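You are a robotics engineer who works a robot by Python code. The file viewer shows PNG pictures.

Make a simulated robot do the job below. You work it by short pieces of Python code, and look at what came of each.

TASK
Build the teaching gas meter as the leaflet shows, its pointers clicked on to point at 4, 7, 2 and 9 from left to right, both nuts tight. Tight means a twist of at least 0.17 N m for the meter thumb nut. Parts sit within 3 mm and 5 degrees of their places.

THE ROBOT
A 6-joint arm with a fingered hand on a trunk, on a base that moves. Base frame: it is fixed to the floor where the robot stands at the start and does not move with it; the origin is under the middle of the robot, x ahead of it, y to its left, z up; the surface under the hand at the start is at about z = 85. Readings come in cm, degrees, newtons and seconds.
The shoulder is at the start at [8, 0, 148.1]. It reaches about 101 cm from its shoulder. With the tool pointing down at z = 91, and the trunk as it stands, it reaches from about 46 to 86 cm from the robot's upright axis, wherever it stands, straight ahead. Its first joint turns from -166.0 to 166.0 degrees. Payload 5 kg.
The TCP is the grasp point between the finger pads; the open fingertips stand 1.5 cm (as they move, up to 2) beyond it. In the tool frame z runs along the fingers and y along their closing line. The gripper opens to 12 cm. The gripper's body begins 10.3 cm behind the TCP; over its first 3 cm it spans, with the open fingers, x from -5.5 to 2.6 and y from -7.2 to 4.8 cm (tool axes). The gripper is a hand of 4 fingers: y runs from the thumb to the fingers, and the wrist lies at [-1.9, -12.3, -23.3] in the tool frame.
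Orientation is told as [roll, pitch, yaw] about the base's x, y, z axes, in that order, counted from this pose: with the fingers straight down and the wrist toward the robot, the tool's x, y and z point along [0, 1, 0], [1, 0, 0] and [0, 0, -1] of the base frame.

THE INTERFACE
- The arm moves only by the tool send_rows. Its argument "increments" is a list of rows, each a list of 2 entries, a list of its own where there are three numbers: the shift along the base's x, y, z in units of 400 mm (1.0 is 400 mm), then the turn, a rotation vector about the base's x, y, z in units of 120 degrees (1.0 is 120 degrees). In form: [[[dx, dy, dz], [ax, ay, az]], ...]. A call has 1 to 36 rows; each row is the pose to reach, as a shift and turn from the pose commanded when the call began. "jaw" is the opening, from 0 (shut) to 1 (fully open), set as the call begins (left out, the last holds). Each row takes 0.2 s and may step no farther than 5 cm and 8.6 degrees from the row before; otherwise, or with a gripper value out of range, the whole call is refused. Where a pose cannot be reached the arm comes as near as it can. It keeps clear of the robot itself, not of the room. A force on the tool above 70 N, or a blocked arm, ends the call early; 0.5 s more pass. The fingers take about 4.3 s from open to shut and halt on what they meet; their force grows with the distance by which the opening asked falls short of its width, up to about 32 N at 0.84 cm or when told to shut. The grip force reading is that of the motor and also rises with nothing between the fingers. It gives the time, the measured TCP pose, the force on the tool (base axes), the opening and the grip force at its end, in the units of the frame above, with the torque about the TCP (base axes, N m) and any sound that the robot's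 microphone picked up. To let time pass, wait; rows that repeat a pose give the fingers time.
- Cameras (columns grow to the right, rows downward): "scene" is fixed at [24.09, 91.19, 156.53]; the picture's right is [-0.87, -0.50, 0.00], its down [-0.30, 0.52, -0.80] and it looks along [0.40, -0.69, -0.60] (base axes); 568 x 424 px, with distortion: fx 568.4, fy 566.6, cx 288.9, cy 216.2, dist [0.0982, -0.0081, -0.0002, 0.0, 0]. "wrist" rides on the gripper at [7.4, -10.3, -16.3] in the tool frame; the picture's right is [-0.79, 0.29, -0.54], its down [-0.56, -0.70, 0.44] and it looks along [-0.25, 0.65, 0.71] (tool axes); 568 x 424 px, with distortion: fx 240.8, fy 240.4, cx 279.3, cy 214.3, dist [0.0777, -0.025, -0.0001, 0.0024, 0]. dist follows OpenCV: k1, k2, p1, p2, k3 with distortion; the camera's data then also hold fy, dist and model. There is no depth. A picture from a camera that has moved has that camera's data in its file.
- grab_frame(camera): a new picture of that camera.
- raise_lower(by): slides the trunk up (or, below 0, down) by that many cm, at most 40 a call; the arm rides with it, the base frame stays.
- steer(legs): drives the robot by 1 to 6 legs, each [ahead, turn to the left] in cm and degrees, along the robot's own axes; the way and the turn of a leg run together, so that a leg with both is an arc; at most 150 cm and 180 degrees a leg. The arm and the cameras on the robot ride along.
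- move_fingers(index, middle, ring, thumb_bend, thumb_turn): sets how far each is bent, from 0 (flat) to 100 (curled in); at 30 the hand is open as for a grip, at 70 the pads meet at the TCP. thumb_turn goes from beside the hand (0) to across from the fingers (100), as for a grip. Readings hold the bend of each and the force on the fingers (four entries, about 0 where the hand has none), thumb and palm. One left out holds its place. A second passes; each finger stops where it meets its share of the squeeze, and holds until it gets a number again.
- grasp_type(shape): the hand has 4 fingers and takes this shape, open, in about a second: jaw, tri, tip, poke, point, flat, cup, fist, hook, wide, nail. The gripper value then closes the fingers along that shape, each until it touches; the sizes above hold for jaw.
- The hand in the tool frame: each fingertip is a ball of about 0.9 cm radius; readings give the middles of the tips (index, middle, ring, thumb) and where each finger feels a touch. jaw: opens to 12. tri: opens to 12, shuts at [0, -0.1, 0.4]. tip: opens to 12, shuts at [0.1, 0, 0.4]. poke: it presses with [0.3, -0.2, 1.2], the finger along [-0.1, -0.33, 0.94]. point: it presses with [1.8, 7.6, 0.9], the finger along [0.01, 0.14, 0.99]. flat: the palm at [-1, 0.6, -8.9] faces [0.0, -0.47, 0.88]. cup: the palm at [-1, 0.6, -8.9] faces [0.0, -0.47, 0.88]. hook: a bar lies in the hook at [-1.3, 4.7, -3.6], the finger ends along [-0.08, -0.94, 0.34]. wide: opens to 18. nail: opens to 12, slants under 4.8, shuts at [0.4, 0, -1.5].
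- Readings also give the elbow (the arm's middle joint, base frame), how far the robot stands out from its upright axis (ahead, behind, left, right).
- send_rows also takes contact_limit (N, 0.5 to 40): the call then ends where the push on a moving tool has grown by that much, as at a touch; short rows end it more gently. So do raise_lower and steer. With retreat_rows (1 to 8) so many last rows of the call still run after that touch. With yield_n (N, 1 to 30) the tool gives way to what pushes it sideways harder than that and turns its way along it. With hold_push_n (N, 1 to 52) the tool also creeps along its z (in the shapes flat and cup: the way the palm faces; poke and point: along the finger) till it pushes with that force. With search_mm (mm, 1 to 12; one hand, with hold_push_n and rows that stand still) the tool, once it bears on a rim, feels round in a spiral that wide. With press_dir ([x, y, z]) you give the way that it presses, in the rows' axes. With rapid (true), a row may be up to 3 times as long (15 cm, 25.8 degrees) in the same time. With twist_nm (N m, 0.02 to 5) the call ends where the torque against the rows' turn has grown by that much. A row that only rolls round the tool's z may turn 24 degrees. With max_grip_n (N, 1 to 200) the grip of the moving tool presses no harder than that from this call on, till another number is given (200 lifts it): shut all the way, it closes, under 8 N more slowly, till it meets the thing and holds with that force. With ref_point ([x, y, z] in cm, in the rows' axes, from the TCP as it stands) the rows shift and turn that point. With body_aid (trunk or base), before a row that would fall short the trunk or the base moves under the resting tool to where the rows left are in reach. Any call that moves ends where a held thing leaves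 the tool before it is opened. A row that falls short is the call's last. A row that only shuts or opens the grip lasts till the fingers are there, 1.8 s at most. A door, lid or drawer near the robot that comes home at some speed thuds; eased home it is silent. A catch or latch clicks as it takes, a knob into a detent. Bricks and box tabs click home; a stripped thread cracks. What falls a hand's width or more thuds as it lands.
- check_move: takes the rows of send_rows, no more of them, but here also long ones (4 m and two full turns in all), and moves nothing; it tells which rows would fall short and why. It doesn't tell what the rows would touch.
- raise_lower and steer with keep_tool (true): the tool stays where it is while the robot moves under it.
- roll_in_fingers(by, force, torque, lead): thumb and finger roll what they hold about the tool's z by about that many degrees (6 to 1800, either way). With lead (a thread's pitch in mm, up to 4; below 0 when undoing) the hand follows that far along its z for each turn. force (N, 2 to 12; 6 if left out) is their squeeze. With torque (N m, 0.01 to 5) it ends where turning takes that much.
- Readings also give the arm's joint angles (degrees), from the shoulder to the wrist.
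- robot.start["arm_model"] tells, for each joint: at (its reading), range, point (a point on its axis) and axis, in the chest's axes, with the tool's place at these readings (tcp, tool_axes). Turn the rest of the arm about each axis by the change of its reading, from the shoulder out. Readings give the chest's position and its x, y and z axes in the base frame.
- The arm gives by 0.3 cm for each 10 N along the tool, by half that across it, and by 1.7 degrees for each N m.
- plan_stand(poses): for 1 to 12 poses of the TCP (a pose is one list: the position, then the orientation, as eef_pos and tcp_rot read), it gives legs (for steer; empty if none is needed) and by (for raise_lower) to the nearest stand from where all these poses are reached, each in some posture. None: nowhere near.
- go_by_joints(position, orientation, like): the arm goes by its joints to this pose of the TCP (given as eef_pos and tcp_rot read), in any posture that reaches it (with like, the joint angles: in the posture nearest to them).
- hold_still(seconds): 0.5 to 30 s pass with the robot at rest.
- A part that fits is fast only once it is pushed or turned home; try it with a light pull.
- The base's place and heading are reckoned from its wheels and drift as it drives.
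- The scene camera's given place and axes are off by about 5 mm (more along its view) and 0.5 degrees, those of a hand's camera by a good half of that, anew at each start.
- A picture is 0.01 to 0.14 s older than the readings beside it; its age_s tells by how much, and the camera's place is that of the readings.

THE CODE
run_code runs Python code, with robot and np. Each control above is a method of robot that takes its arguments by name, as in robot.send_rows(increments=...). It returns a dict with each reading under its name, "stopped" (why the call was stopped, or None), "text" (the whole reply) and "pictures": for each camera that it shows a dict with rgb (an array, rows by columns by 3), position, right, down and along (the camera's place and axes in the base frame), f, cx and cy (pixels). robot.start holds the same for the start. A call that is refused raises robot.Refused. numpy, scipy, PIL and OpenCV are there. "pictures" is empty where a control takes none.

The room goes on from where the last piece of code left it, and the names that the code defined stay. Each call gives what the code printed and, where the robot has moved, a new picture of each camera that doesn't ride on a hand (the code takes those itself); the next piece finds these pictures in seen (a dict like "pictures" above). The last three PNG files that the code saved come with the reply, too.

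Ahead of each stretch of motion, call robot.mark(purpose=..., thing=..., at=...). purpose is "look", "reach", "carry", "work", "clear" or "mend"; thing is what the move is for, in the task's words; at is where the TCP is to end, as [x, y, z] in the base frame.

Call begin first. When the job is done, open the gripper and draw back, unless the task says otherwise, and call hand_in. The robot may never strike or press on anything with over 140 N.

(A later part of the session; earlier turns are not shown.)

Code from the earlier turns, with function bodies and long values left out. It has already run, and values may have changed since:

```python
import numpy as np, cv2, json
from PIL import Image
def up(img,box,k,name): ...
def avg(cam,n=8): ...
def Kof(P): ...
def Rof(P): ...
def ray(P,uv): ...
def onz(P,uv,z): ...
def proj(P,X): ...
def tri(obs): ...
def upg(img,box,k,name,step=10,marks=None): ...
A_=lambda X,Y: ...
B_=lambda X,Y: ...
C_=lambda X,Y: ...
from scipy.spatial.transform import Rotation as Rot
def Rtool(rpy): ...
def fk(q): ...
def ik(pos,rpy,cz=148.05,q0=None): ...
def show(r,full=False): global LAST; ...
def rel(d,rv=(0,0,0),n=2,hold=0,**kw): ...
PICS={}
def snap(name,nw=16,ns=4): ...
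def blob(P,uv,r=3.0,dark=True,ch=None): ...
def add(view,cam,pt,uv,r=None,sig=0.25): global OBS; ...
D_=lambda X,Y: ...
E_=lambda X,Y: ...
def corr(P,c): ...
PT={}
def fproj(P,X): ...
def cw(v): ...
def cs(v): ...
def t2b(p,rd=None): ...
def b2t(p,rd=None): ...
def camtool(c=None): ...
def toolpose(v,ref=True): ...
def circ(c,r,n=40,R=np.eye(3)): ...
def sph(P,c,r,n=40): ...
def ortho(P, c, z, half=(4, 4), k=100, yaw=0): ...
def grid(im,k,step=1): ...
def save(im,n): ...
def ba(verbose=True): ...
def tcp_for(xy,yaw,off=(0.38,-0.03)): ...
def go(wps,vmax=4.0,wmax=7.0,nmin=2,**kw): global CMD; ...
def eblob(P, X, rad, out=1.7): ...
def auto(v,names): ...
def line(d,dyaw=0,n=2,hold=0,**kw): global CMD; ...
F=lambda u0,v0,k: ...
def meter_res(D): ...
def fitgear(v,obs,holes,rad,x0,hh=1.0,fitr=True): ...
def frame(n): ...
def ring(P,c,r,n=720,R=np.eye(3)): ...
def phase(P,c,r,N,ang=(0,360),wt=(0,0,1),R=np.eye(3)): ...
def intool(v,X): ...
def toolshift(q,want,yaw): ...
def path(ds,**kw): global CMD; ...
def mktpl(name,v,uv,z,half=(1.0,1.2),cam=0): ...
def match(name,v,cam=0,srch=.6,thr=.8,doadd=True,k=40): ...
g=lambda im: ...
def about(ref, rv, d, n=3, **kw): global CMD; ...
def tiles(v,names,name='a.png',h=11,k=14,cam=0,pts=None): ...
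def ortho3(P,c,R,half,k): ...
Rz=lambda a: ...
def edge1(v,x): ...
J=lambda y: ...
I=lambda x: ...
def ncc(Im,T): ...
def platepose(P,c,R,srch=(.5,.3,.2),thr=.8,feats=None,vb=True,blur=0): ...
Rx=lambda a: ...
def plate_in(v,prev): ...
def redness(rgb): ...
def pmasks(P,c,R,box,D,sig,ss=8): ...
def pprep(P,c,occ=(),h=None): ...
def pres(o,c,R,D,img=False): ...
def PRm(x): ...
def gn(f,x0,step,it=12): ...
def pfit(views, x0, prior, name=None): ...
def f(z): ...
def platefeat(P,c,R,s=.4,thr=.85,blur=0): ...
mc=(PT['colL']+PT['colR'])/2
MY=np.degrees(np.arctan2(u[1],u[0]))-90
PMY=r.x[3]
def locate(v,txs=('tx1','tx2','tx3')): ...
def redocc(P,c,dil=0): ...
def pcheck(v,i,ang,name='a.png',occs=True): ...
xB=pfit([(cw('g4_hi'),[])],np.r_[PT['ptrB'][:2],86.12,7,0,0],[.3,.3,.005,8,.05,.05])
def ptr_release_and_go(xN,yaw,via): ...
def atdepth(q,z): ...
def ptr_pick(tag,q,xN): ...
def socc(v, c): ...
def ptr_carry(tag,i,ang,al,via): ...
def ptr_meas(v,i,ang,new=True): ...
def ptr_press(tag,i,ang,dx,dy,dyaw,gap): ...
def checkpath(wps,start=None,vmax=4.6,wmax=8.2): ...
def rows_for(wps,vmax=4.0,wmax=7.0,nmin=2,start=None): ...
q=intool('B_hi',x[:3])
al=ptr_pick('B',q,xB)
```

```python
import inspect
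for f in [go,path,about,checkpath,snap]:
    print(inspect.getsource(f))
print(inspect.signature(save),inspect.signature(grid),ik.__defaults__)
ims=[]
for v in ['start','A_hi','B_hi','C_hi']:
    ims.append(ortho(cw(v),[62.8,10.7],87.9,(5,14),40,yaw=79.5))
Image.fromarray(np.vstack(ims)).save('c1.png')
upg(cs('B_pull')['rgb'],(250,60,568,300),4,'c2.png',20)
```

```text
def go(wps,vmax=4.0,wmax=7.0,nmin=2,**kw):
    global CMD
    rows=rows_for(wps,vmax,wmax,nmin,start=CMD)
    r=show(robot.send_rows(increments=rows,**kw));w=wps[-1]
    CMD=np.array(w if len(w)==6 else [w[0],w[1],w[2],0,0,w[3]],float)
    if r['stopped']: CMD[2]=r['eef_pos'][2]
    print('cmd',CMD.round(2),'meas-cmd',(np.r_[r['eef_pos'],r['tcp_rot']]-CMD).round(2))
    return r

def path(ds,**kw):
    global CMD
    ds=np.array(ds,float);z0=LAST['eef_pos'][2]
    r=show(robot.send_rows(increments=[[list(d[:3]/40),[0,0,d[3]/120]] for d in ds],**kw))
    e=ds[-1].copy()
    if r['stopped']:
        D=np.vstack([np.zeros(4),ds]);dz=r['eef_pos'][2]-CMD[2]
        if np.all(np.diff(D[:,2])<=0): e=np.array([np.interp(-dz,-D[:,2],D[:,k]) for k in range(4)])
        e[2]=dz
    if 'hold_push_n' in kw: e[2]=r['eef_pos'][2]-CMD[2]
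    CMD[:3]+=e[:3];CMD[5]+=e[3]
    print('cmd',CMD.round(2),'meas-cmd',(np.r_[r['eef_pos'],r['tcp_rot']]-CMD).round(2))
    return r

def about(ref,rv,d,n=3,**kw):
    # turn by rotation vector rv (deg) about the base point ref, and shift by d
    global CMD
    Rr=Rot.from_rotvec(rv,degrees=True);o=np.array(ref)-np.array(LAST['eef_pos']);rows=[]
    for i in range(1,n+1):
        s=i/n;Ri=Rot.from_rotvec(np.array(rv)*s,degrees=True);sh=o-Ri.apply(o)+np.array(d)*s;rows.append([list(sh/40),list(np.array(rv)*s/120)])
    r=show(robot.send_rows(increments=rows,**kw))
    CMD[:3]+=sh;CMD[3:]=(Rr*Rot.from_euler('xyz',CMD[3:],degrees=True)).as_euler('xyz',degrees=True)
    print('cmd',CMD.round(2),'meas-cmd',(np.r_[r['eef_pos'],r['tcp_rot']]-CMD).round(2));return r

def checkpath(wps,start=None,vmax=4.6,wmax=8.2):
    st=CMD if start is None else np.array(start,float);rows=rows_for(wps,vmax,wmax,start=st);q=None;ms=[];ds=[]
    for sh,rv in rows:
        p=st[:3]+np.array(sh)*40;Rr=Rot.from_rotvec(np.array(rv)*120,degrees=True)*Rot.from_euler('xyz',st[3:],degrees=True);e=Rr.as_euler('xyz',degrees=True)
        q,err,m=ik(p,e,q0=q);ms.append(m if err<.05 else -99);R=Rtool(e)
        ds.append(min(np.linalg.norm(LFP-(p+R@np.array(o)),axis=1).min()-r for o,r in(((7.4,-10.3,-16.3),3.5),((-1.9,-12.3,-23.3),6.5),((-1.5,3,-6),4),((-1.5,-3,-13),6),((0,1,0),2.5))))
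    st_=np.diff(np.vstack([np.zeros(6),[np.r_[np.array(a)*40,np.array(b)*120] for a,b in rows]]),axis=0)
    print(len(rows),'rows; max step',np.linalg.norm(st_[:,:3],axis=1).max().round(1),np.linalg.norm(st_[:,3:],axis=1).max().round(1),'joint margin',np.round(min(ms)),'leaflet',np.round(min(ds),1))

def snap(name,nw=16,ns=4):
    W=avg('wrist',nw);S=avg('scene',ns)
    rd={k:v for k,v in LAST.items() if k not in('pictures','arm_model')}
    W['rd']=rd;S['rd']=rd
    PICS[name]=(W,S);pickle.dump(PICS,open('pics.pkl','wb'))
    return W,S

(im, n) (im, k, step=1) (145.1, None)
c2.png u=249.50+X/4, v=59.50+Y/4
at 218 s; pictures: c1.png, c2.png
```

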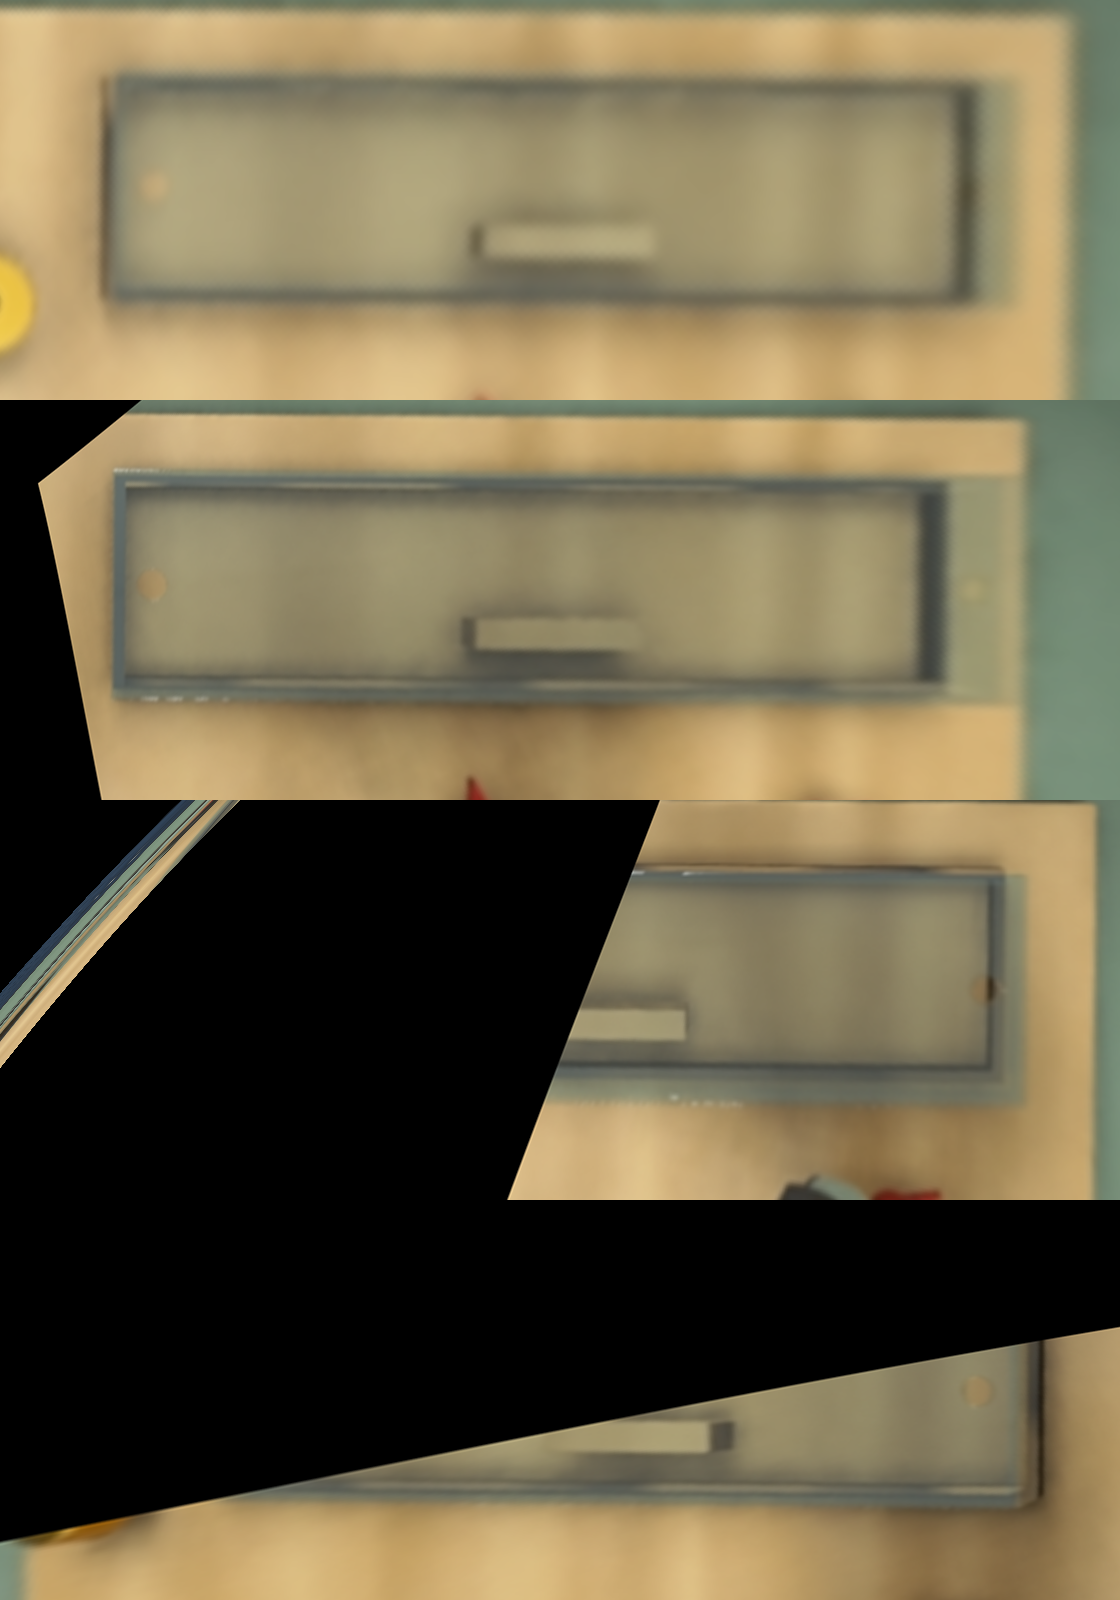

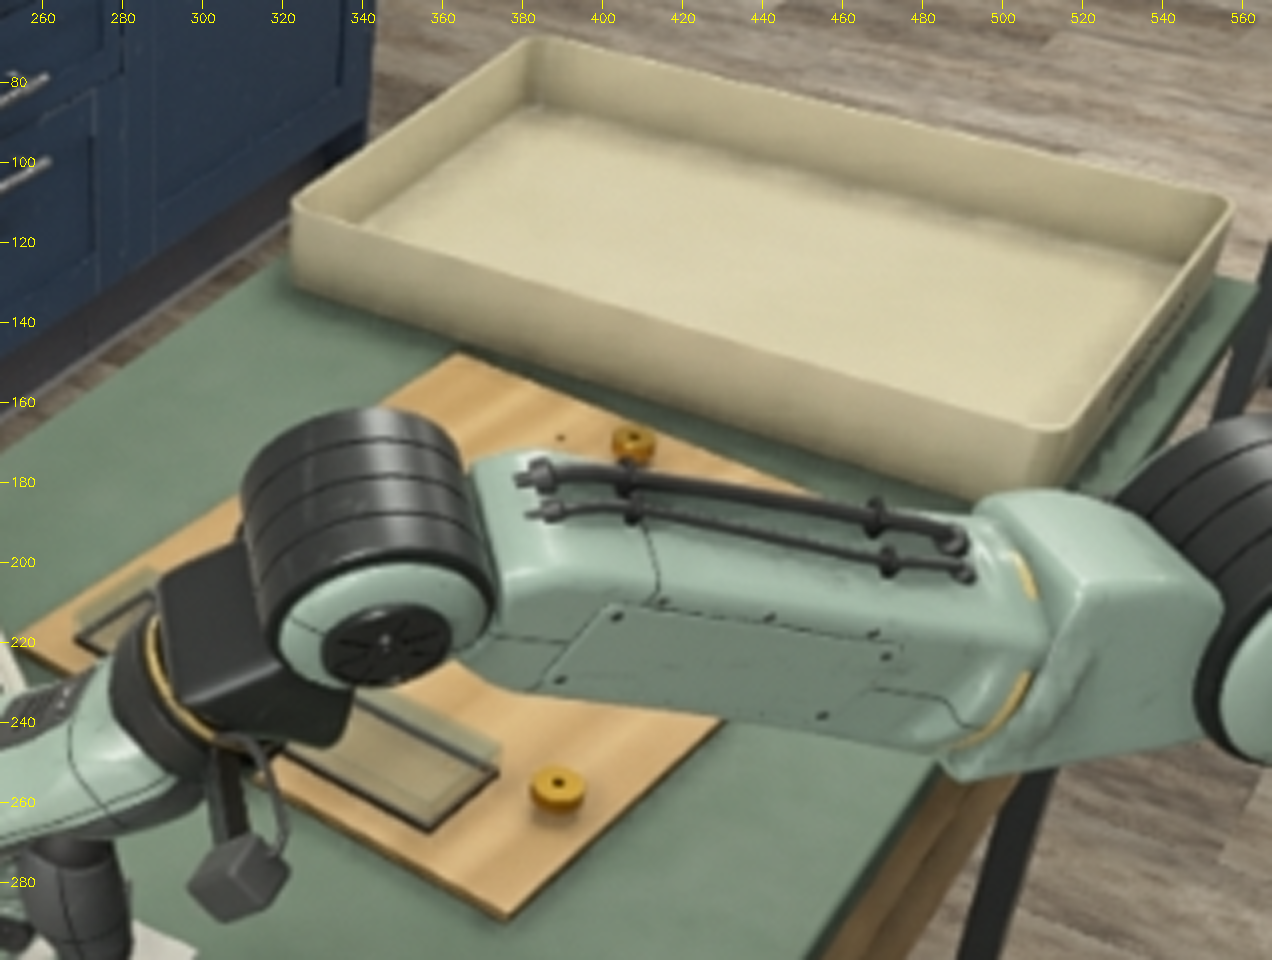

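```python
def opt(X,Y,c=(62.8,10.7),z=87.9,half=(5,14),k=40,yaw=79.5):
    a=half[0]-Y/k;b=half[1]-X/k;cy,sy=np.cos(np.radians(yaw)),np.sin(np.radians(yaw))
    return np.array([c[0]+a*cy-b*sy,c[1]+a*sy+b*cy,z])
hn=opt(153,186);hf=opt(978,190);print(hn,hf)
vs=[];T=[]
for v in PICS:
    row=[]
    for X in (hn,hf):
        P=cw(v);u=fproj(P,X)[0];c=(X-P['position'])@Rof(P).T
        ok=c[2]>5 and abs(c[0]/c[2])<1.1 and abs(c[1]/c[2])<.85 and 3<u[0]<565 and 3<u[1]<421
        if ok:
            im=ortho(P,X,87.9,(1,1),70,yaw=79.5).copy();cv2.putText(im,v+(' N' if X is hn else ' F'),(2,12),0,.42,(255,255,255),1);cv2.circle(im,(70,70),1,(255,0,0),-1);T.append(im)
print(len(T))
while len(T)%9: T.append(T[0]*0)
Image.fromarray(np.vstack([np.hstack(T[i:i+9]) for i in range(0,len(T),9)])).save('c1.png')
```

```text
[52.85916375 12.89838569 87.9       ] [73.12057267  9.04145249 87.9       ]
51
at 218 s; pictures: c1.png
```

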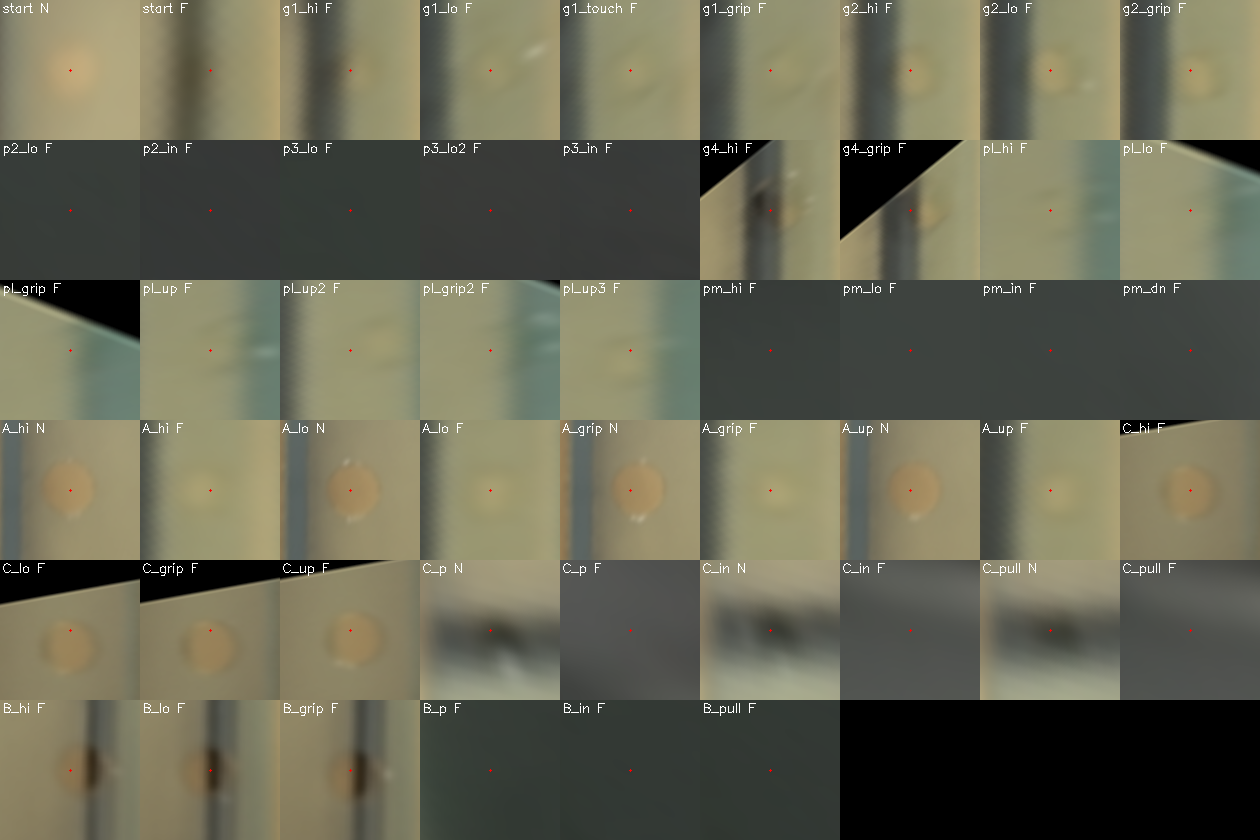

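```python
robot.mark(purpose='clear',thing='third pointer',at=[58.73,41.87,99.0])
r=path([[0,0,0,0]]*2,jaw=2.3/12)
r=go([[58.73,41.87,99.0,12.31]],vmax=2.5)
W,S=snap('B_clear')
upg(W['rgb'],(0,0,568,424),2,'c1.png',40)
cc=(hn+hf)/2;CY=np.degrees(np.arctan2(*(hn-hf)[[1,0]]))-90;print(cc,CY)
checkpath([[59.5,30,99,40],[cc[0],cc[1],92.5,CY]])
```

```text
t: 220.0; eef_pos: [58.81, 41.8, 93.58]; tcp_rot: [-0.2, 0.3, 12.4]; contact_force: [0.5, -0.1, -0.3]; mean force: [-0.36, 0.15, -0.43]; ft_torque: [-0.04, 0.01, 0.0]; width: 2.1; grasp_force: 0.0; bend: [61.0, 94.0, 95.0, 62.0, 100.0]; finger forces: [0.0, 0.0, 0.1, 0.0, 0.0, 0.0]; fingertips: [[0.08, 2.1, 0.51], [-1.11, -0.48, -5.73], [-3.25, -0.81, -6.49], [0.0, -2.21, 0.46]]; joints allow a turn about the tool's z of: [80.0, -120.0] | stopped: None
cmd [58.73 41.87 93.74  0.    0.   12.31] meas-cmd [ 0.08 -0.07 -0.16 -0.2   0.3   0.09]
t: 221.4; eef_pos: [58.78, 41.8, 98.79]; tcp_rot: [-0.1, 0.3, 12.4]; contact_force: [0.3, -0.3, 0.3]; ft_torque: [0.02, -0.03, -0.02]; width: 2.1; grasp_force: 0.0; bend: [61.0, 93.0, 95.0, 62.0, 100.0]; finger forces: [0.0, 0.0, 0.1, 0.0, 0.1, 0.0]; fingertips: [[0.08, 2.1, 0.51], [-1.09, -0.49, -5.63], [-3.25, -0.81, -6.49], [0.0, -2.21, 0.46]]; joints allow a turn about the tool's z of: [90.0, -130.0] | stopped: None
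cmd [58.73 41.87 99.    0.    0.   12.31] meas-cmd [ 0.05 -0.07 -0.21 -0.1   0.3   0.09]
c1.png u=-0.50+X/2, v=-0.50+Y/2
[62.98986821 10.96991909 87.9       ] 79.22220445792291
12 rows; max step 4.1 7.7 joint margin 17.0 leaflet 7.5
at 221 s; pictures: scene, c1.png
```

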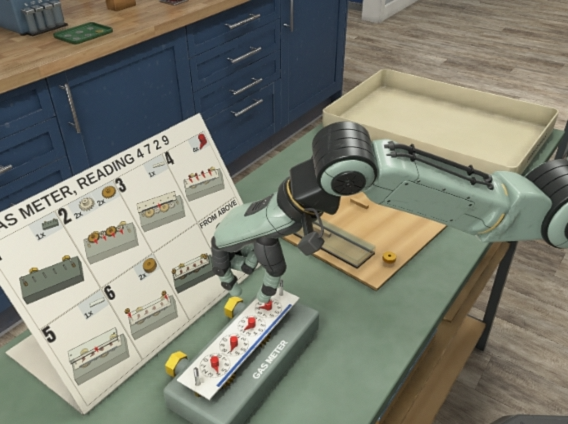

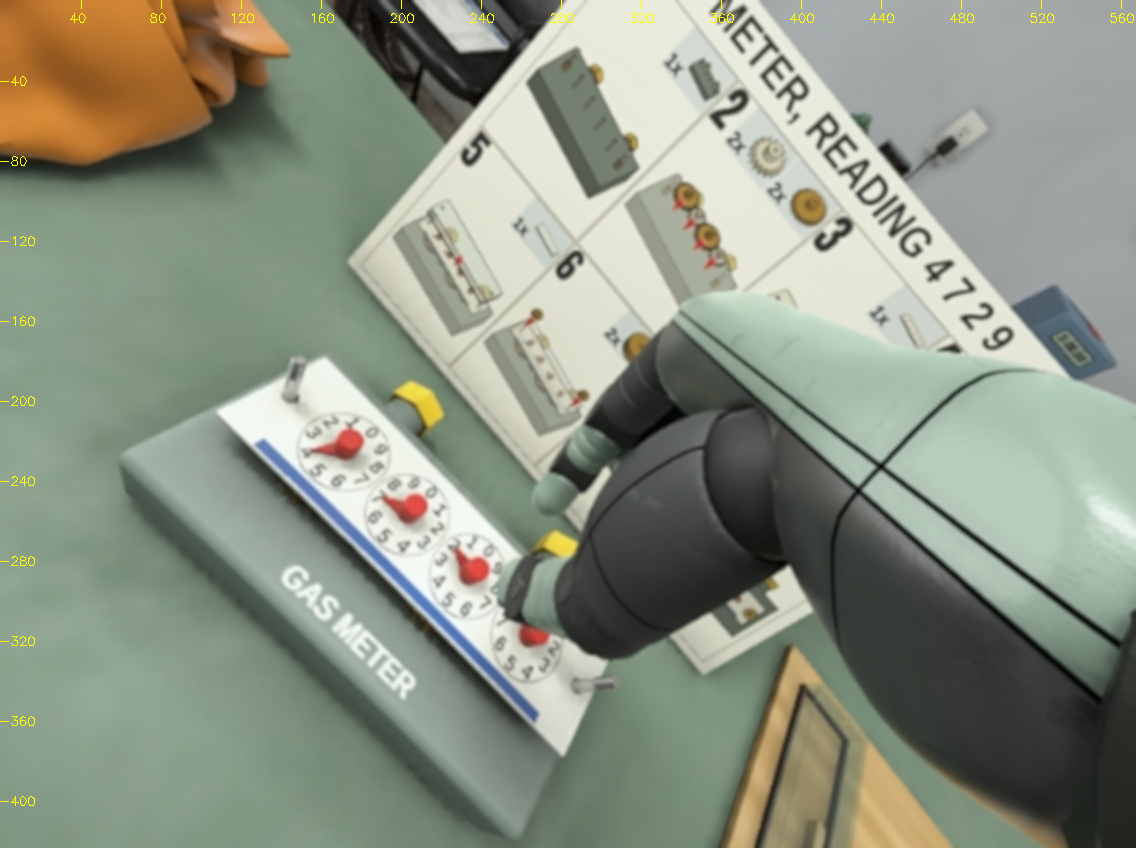

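```python
locate('B_clear')
for i,h in zip((1,2,3,4),(141.4,105.4,69.4,33.4)):
    vs=[(cs('B_clear'),[])]+([(cw('B_clear'),[])] if i<4 else [])
    try: o=pfit(vs,np.r_[PT['pt%d'%i][:2],91.95,h,0,0],[.05,.05,.2,8,.1,.1])
    except Exception as e: print(e)
a=ortho(cw('B_clear'),mc,92.05,(3.5,12),50,yaw=MY);b=ortho(cs('B_clear'),mc,92.05,(3.5,12),50,yaw=MY)
Image.fromarray(np.vstack([a,b])).save('c1.png')
```

```text
tx1 [0.09 0.02] 0.94; tx2 [0.08 0.02] 0.88; tx3 [0.09 0.02] 0.94; 
loc B_clear 6 9 [-0.01  0.09 -0.01  0.01  0.05 -0.09] res 0.04 tcp [58.72 41.82 98.94]
ptr [ 58.81  50.79  91.94 142.52  -0.02  -0.01] sd [0.01 0.   0.01 0.42 0.1  0.1 ] rms 7.6
ptr [ 58.59  46.4   91.97 104.35  -0.03  -0.  ] sd [0.01 0.01 0.02 0.51 0.1  0.1 ] rms 10.2
ptr [58.41 42.01 91.95 71.86  0.   -0.02] sd [0.01 0.01 0.02 0.56 0.1  0.1 ] rms 11.6
ptr [58.11 37.6  91.72 17.08  0.   -0.01] sd [0.03 0.04 0.05 1.55 0.1  0.1 ] rms 18.8
at 221 s; pictures: c1.png
```

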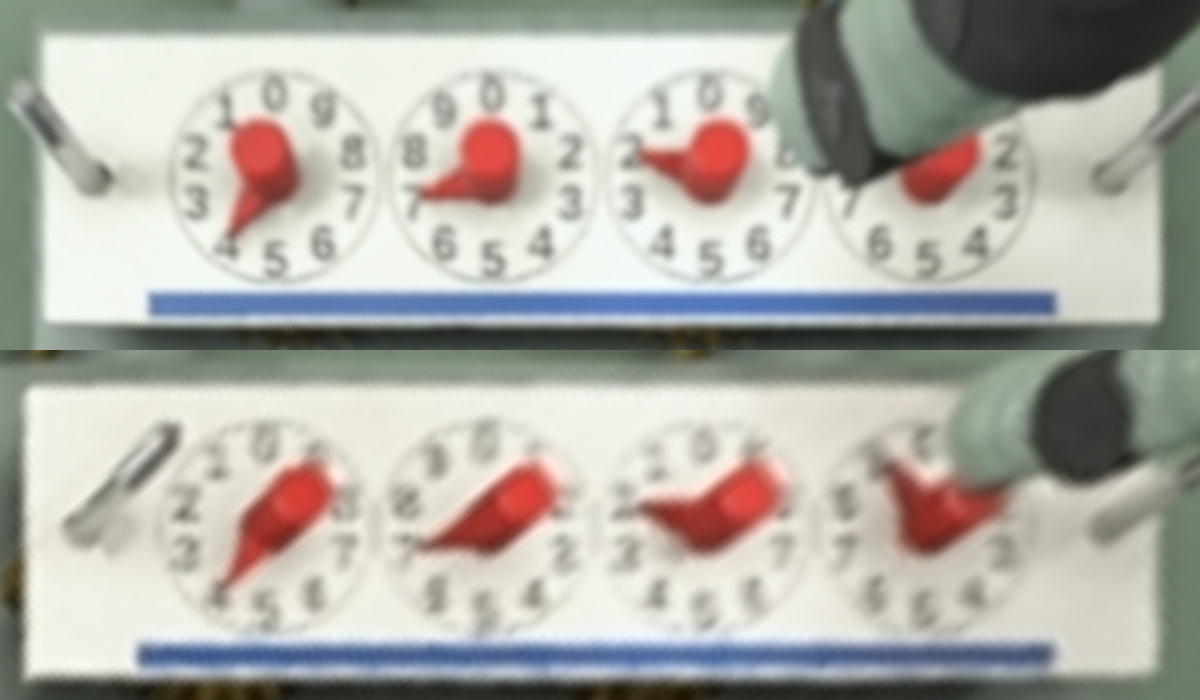

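```python
robot.mark(purpose='reach',thing='clear cover',at=[round(cc[0],2),round(cc[1],2),88.1])
r=show(robot.grasp_type(shape='tri'))
xy=tcp_for(cc,CY,(0.0,-0.05))
r=go([[59.5,30,99,40],[xy[0],xy[1],91.5,CY]],jaw=7.4/12,max_grip_n=10)
W,S=snap('cv_hi')
upg(W['rgb'],(0,0,568,424),2,'c1.png',40,marks=fproj(cw('cv_hi'),[hn,hf]))
for i,h in zip((1,2,3,4),(141.4,105.4,69.4,33.4)):
    o=pfit([(cs('cv_hi'),[])],np.r_[PT['pt%d'%i][:2],91.95,h,0,0],[.05,.05,.03,8,.1,.1])
Image.fromarray(ortho(cs('cv_hi'),mc,92.05,(3.5,12),50,yaw=MY)).save('c2.png')
```

```text
t: 222.3; eef_pos: [58.78, 41.81, 98.77]; tcp_rot: [-0.2, 0.3, 12.4]; contact_force: [0.3, 0.4, 0.2]; ft_torque: [-0.04, -0.01, 0.0]; width: 10.97; grasp_force: 0.1; bend: [30.0, 35.0, 95.0, 33.0, 97.0]; finger forces: [0.0, 0.0, 0.1, 0.0, 0.0, 0.1]; fingertips: [[1.06, 6.88, 0.35], [-1.28, 6.16, 0.54], [-3.25, -0.81, -6.49], [0.0, -6.94, 0.32]] | stopped: None
t: 225.6; eef_pos: [63.07, 10.97, 91.21]; tcp_rot: [-0.2, 0.2, 79.4]; contact_force: [-0.4, 0.1, -0.9]; ft_torque: [0.0, -0.01, 0.02]; width: 7.36; grasp_force: 0.0; bend: [45.0, 45.0, 95.0, 45.0, 99.0]; finger forces: [0.0, 0.0, 0.1, 0.0, 0.0, 0.0]; fingertips: [[1.11, 4.61, 0.52], [-1.07, 4.59, 0.34], [-3.25, -0.81, -6.49], [-0.02, -4.64, 0.39]]; joints allow a turn about the tool's z of: [170.0, -100.0] | stopped: None
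cmd [63.   11.02 91.5   0.    0.   79.22] meas-cmd [ 0.07 -0.05 -0.29 -0.2   0.2   0.18]
c1.png u=-0.50+X/2, v=-0.50+Y/2
ptr [ 58.82  50.79  91.95 142.17  -0.01  -0.  ] sd [0.02 0.02 0.03 0.72 0.1  0.1 ] rms 10.6
ptr [ 58.61  46.4   91.96 105.36  -0.01  -0.  ] sd [0.02 0.02 0.03 1.01 0.1  0.1 ] rms 14.8
ptr [58.42 42.01 91.96 71.78  0.   -0.01] sd [0.02 0.02 0.03 1.18 0.1  0.1 ] rms 18.3
ptr [58.23 37.6  91.95 33.26  0.   -0.  ] sd [0.02 0.02 0.02 1.18 0.1  0.1 ] rms 17.2
at 226 s; pictures: scene, c1.png, c2.png
```

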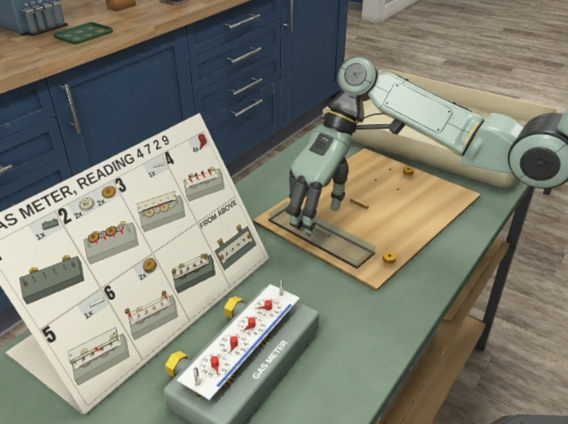

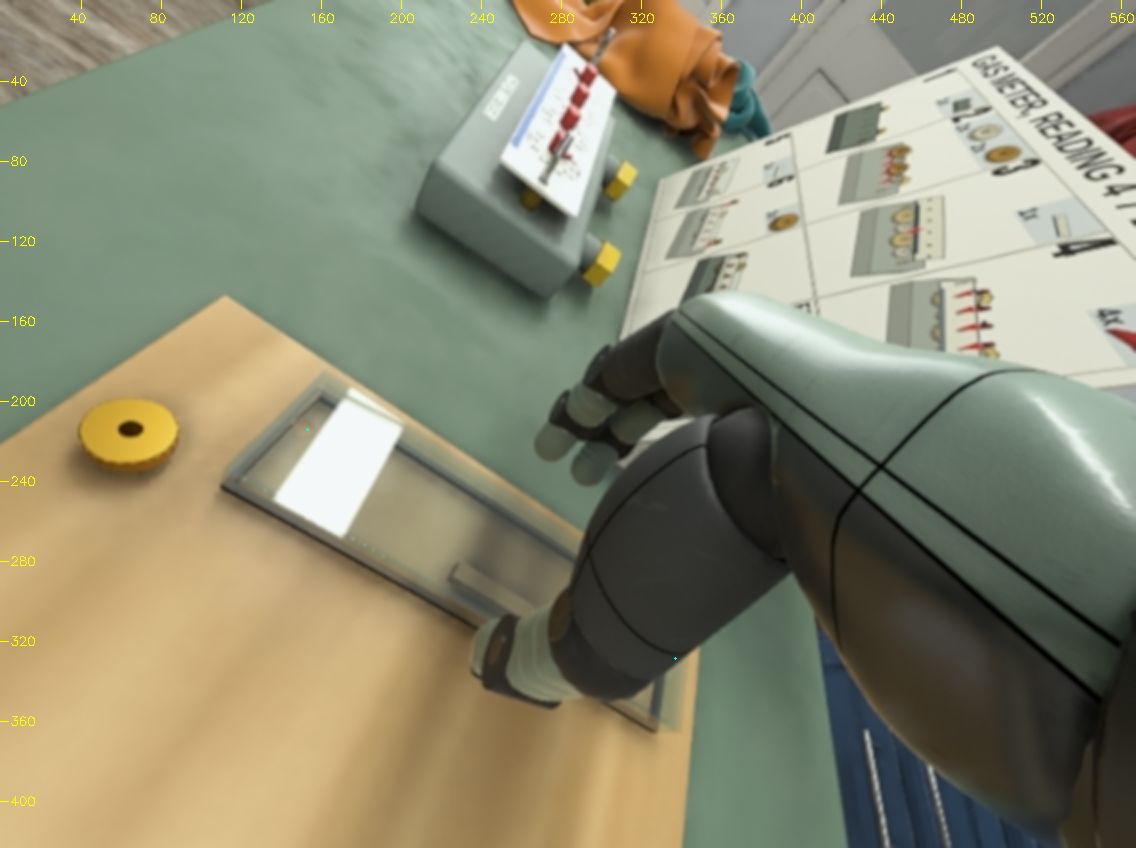

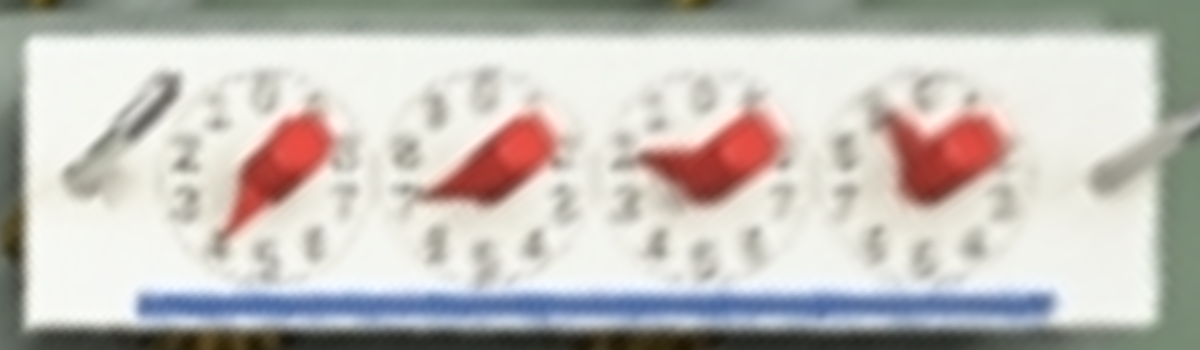

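```python
def boxpts(c,R,L=11.3,Wd=2.9,H=1.8,n=24):
    o=[]
    for z in (0,H):
        for s in (-1,1):
            o+=[[s*Wd,t,z] for t in np.linspace(-L,L,n)];o+=[[t,s*L,z] for t in np.linspace(-Wd,Wd,n//3)]
    for s in (-1,1): o+=list(circ([0,s*10.3,H],.36,8))
    return np.array(c)+np.array(o)@R.T
Rc=Rot.from_euler('z',CY,degrees=True).as_matrix();c0=np.r_[cc[:2],86.1]
B=boxpts(c0,Rc)
upg(W['rgb'],(30,170,360,380),4,'c1.png',20,marks=fproj(cw('cv_hi'),B))
upg(S['rgb'],(260,190,400,280),9,'c2.png',20,marks=fproj(cs('cv_hi'),B))
print(toolpose('cv_hi')[0])
```

```text
c1.png u=29.50+X/4, v=169.50+Y/4
c2.png u=259.50+X/9, v=189.50+Y/9
[62.78120781 10.9571258  91.28431072]
at 226 s; pictures: c1.png, c2.png
```

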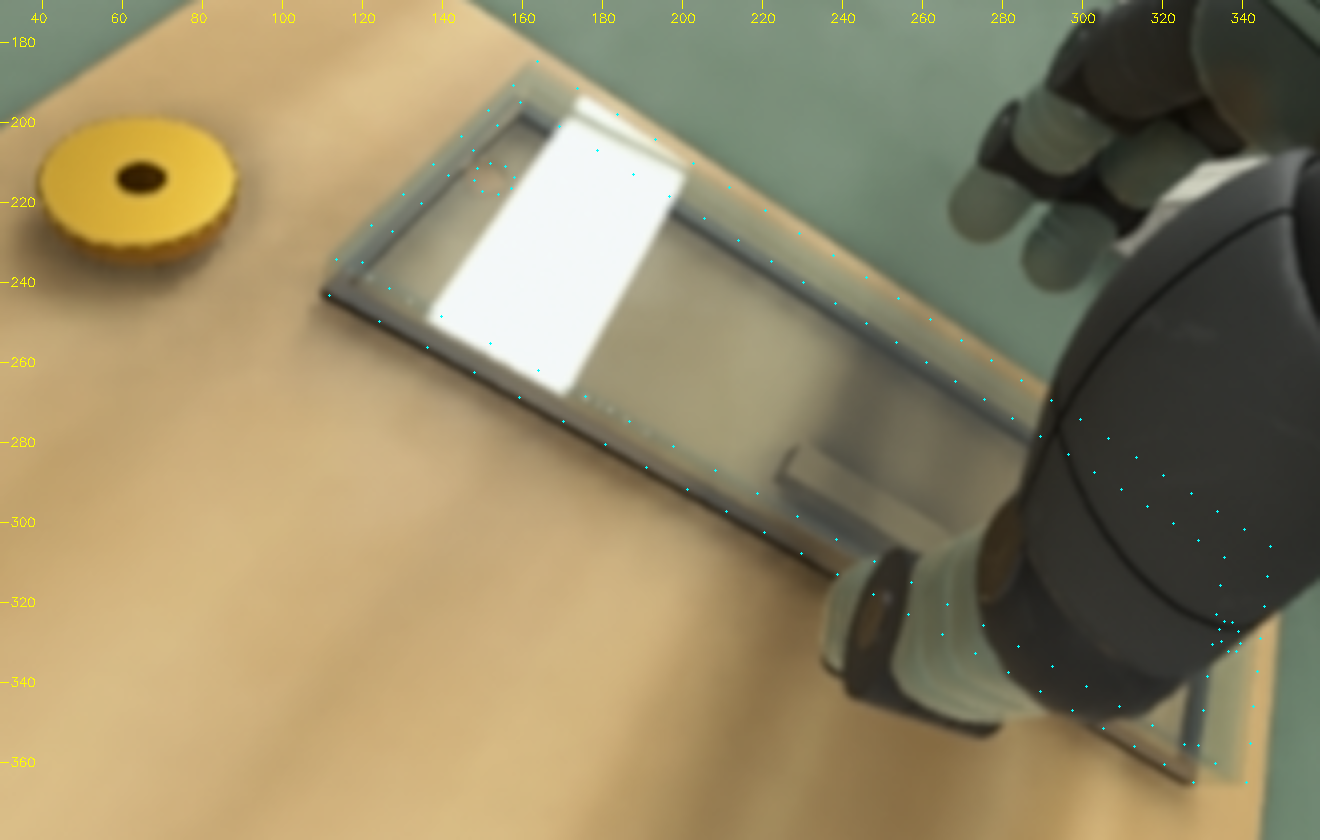

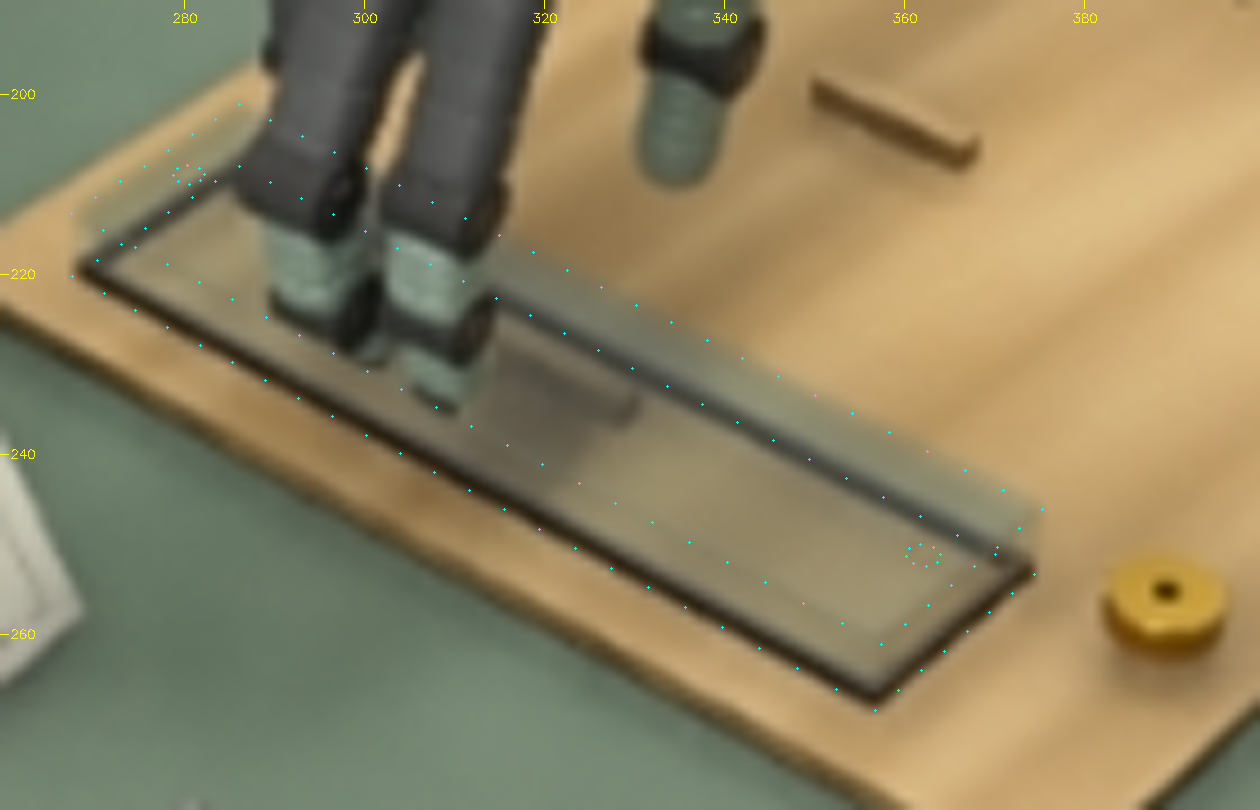

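```python
r=go([[63.0,10.97,87.98,CY]],vmax=1.0,contact_limit=3)
if not r['stopped']:
    r=path([[0,0,0,0]]*3,jaw=0,max_grip_n=12)
W,S=snap('cv_grip')
upg(W['rgb'],(0,100,420,400),3,'c1.png',20,marks=fproj(cw('cv_grip'),B))
upg(S['rgb'],(260,190,400,280),9,'c2.png',20,marks=fproj(cs('cv_grip'),B))
print(toolpose('cv_grip')[0])
```

```text
t: 227.5; eef_pos: [63.12, 11.01, 87.84]; tcp_rot: [-0.3, 0.2, 79.3]; contact_force: [1.1, -0.3, -0.2]; ft_torque: [-0.02, 0.02, 0.05]; width: 7.36; grasp_force: 0.1; bend: [45.0, 45.0, 95.0, 45.0, 99.0]; finger forces: [0.0, 0.0, 0.0, 0.0, 0.0, 0.0]; fingertips: [[1.11, 4.61, 0.52], [-1.07, 4.59, 0.34], [-3.25, -0.81, -6.49], [-0.02, -4.64, 0.39]]; joints allow a turn about the tool's z of: [220.0, -70.0] | stopped: None
cmd [63.   10.97 87.98  0.    0.   79.22] meas-cmd [ 0.12  0.04 -0.14 -0.3   0.2   0.08]
t: 229.6; eef_pos: [63.13, 11.02, 87.86]; tcp_rot: [-0.4, 0.2, 79.3]; contact_force: [-0.5, 0.2, -0.5]; mean force: [-0.02, 0.01, 0.06]; ft_torque: [-0.01, 0.01, -0.01]; width: 5.23; grasp_force: 12.1; bend: [53.0, 53.0, 100.0, 52.0, 100.0]; finger forces: [6.0, 5.0, 0.0, 0.1, 10.9, 0.0]; fingertips: [[1.14, 3.44, 0.49], [-1.09, 3.46, 0.34], [-3.25, -0.69, -7.54], [0.02, -3.79, 0.38]]; touch: [[1.07, 2.81, 0.43], [-1.12, 2.77, 0.45], -, [0.09, -2.97, 0.45]]; joints allow a turn about the tool's z of: [220.0, -70.0] | stopped: None
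cmd [63.   10.97 87.98  0.    0.   79.22] meas-cmd [ 0.13  0.05 -0.12 -0.4   0.2   0.08]
c1.png u=-0.50+X/3, v=99.50+Y/3
c2.png u=259.50+X/9, v=189.50+Y/9
[62.90950728 11.04899935 87.7976115 ]
at 230 s; pictures: scene, c1.png, c2.png
```

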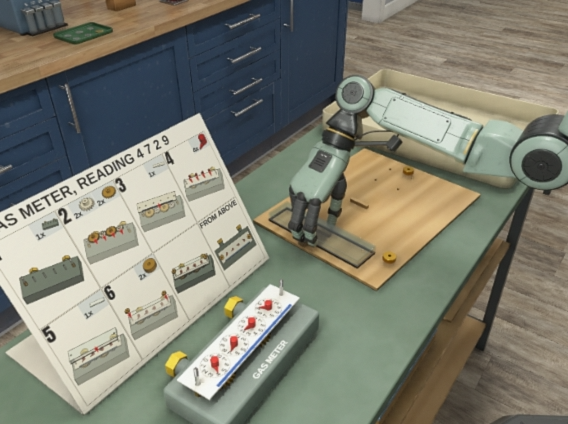

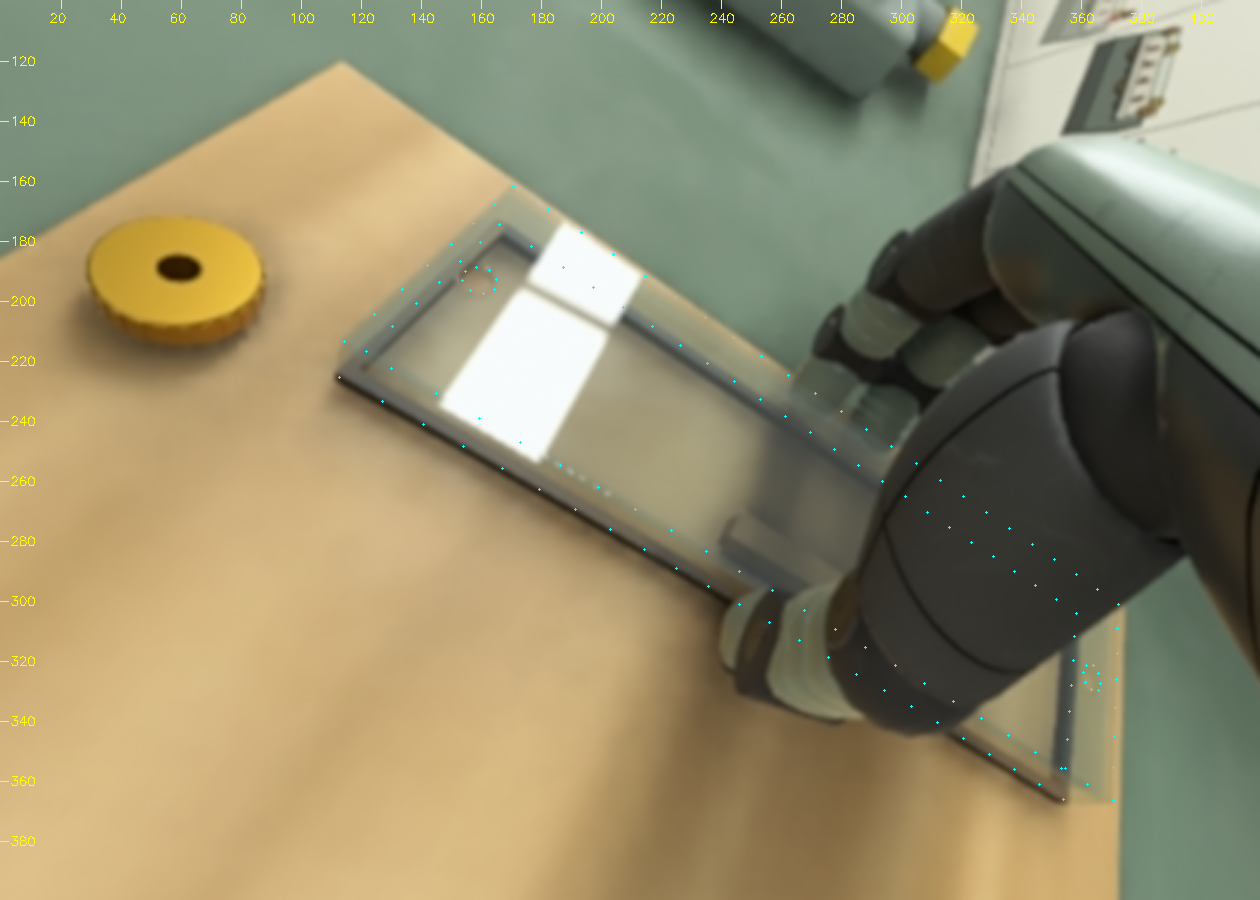

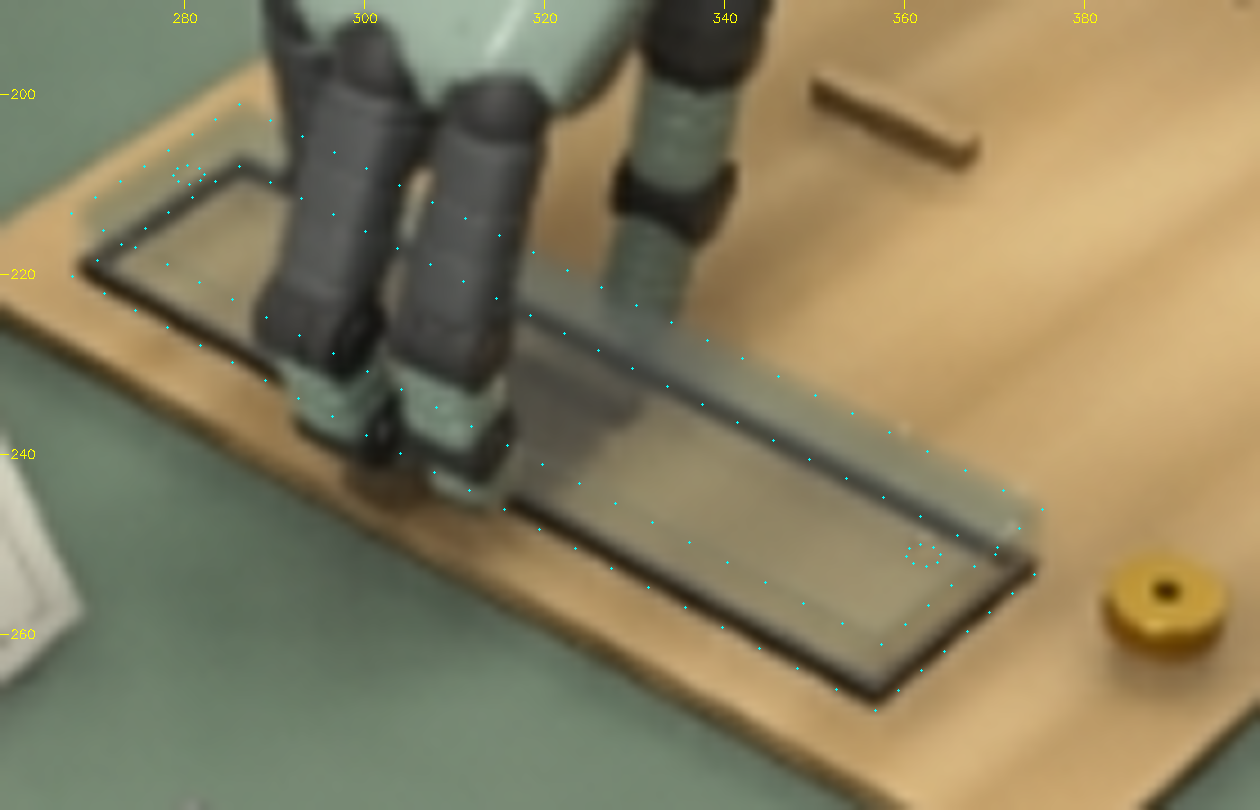

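```python
robot.mark(purpose='carry',thing='clear cover',at=[round(mc[0],2),round(mc[1],2),93.6])
r=go([[63.0,10.97,91.5,CY]],vmax=1.5)
W,S=snap('cv_up')
B2=B+[0,0,3.45]
upg(W['rgb'],(0,100,420,400),3,'c1.png',20,marks=fproj(cw('cv_grip'),B))
upg(S['rgb'],(260,175,400,280),9,'c2.png',20,marks=fproj(cs('cv_up'),B2))
checkpath([[60.5,22,98,48],[58.6,38,99,8],[mc[0],mc[1],98,MY]])
```

```text
t: 230.8; eef_pos: [63.05, 10.89, 91.2]; tcp_rot: [-0.4, 0.2, 79.3]; contact_force: [0.6, 0.6, -0.9]; ft_torque: [0.01, -0.01, 0.0]; width: 5.24; grasp_force: 11.9; bend: [53.0, 53.0, 100.0, 52.0, 100.0]; finger forces: [5.8, 5.1, 0.1, 0.1, 10.9, 0.0]; fingertips: [[1.14, 3.44, 0.49], [-1.09, 3.46, 0.34], [-3.33, -0.55, -7.82], [0.02, -3.79, 0.38]]; touch: [[1.12, 2.8, 0.43], [-1.02, 2.83, 0.41], -, [0.01, -2.99, 0.4]]; joints allow a turn about the tool's z of: [170.0, -100.0] | stopped: None
cmd [63.   10.97 91.5   0.    0.   79.22] meas-cmd [ 0.05 -0.08 -0.3  -0.4   0.2   0.08]
c1.png u=-0.50+X/3, v=99.50+Y/3
c2.png u=259.50+X/9, v=174.50+Y/9
14 rows; max step 3.5 8.1 joint margin 19.0 leaflet 7.5
at 231 s; pictures: scene, c1.png, c2.png
```

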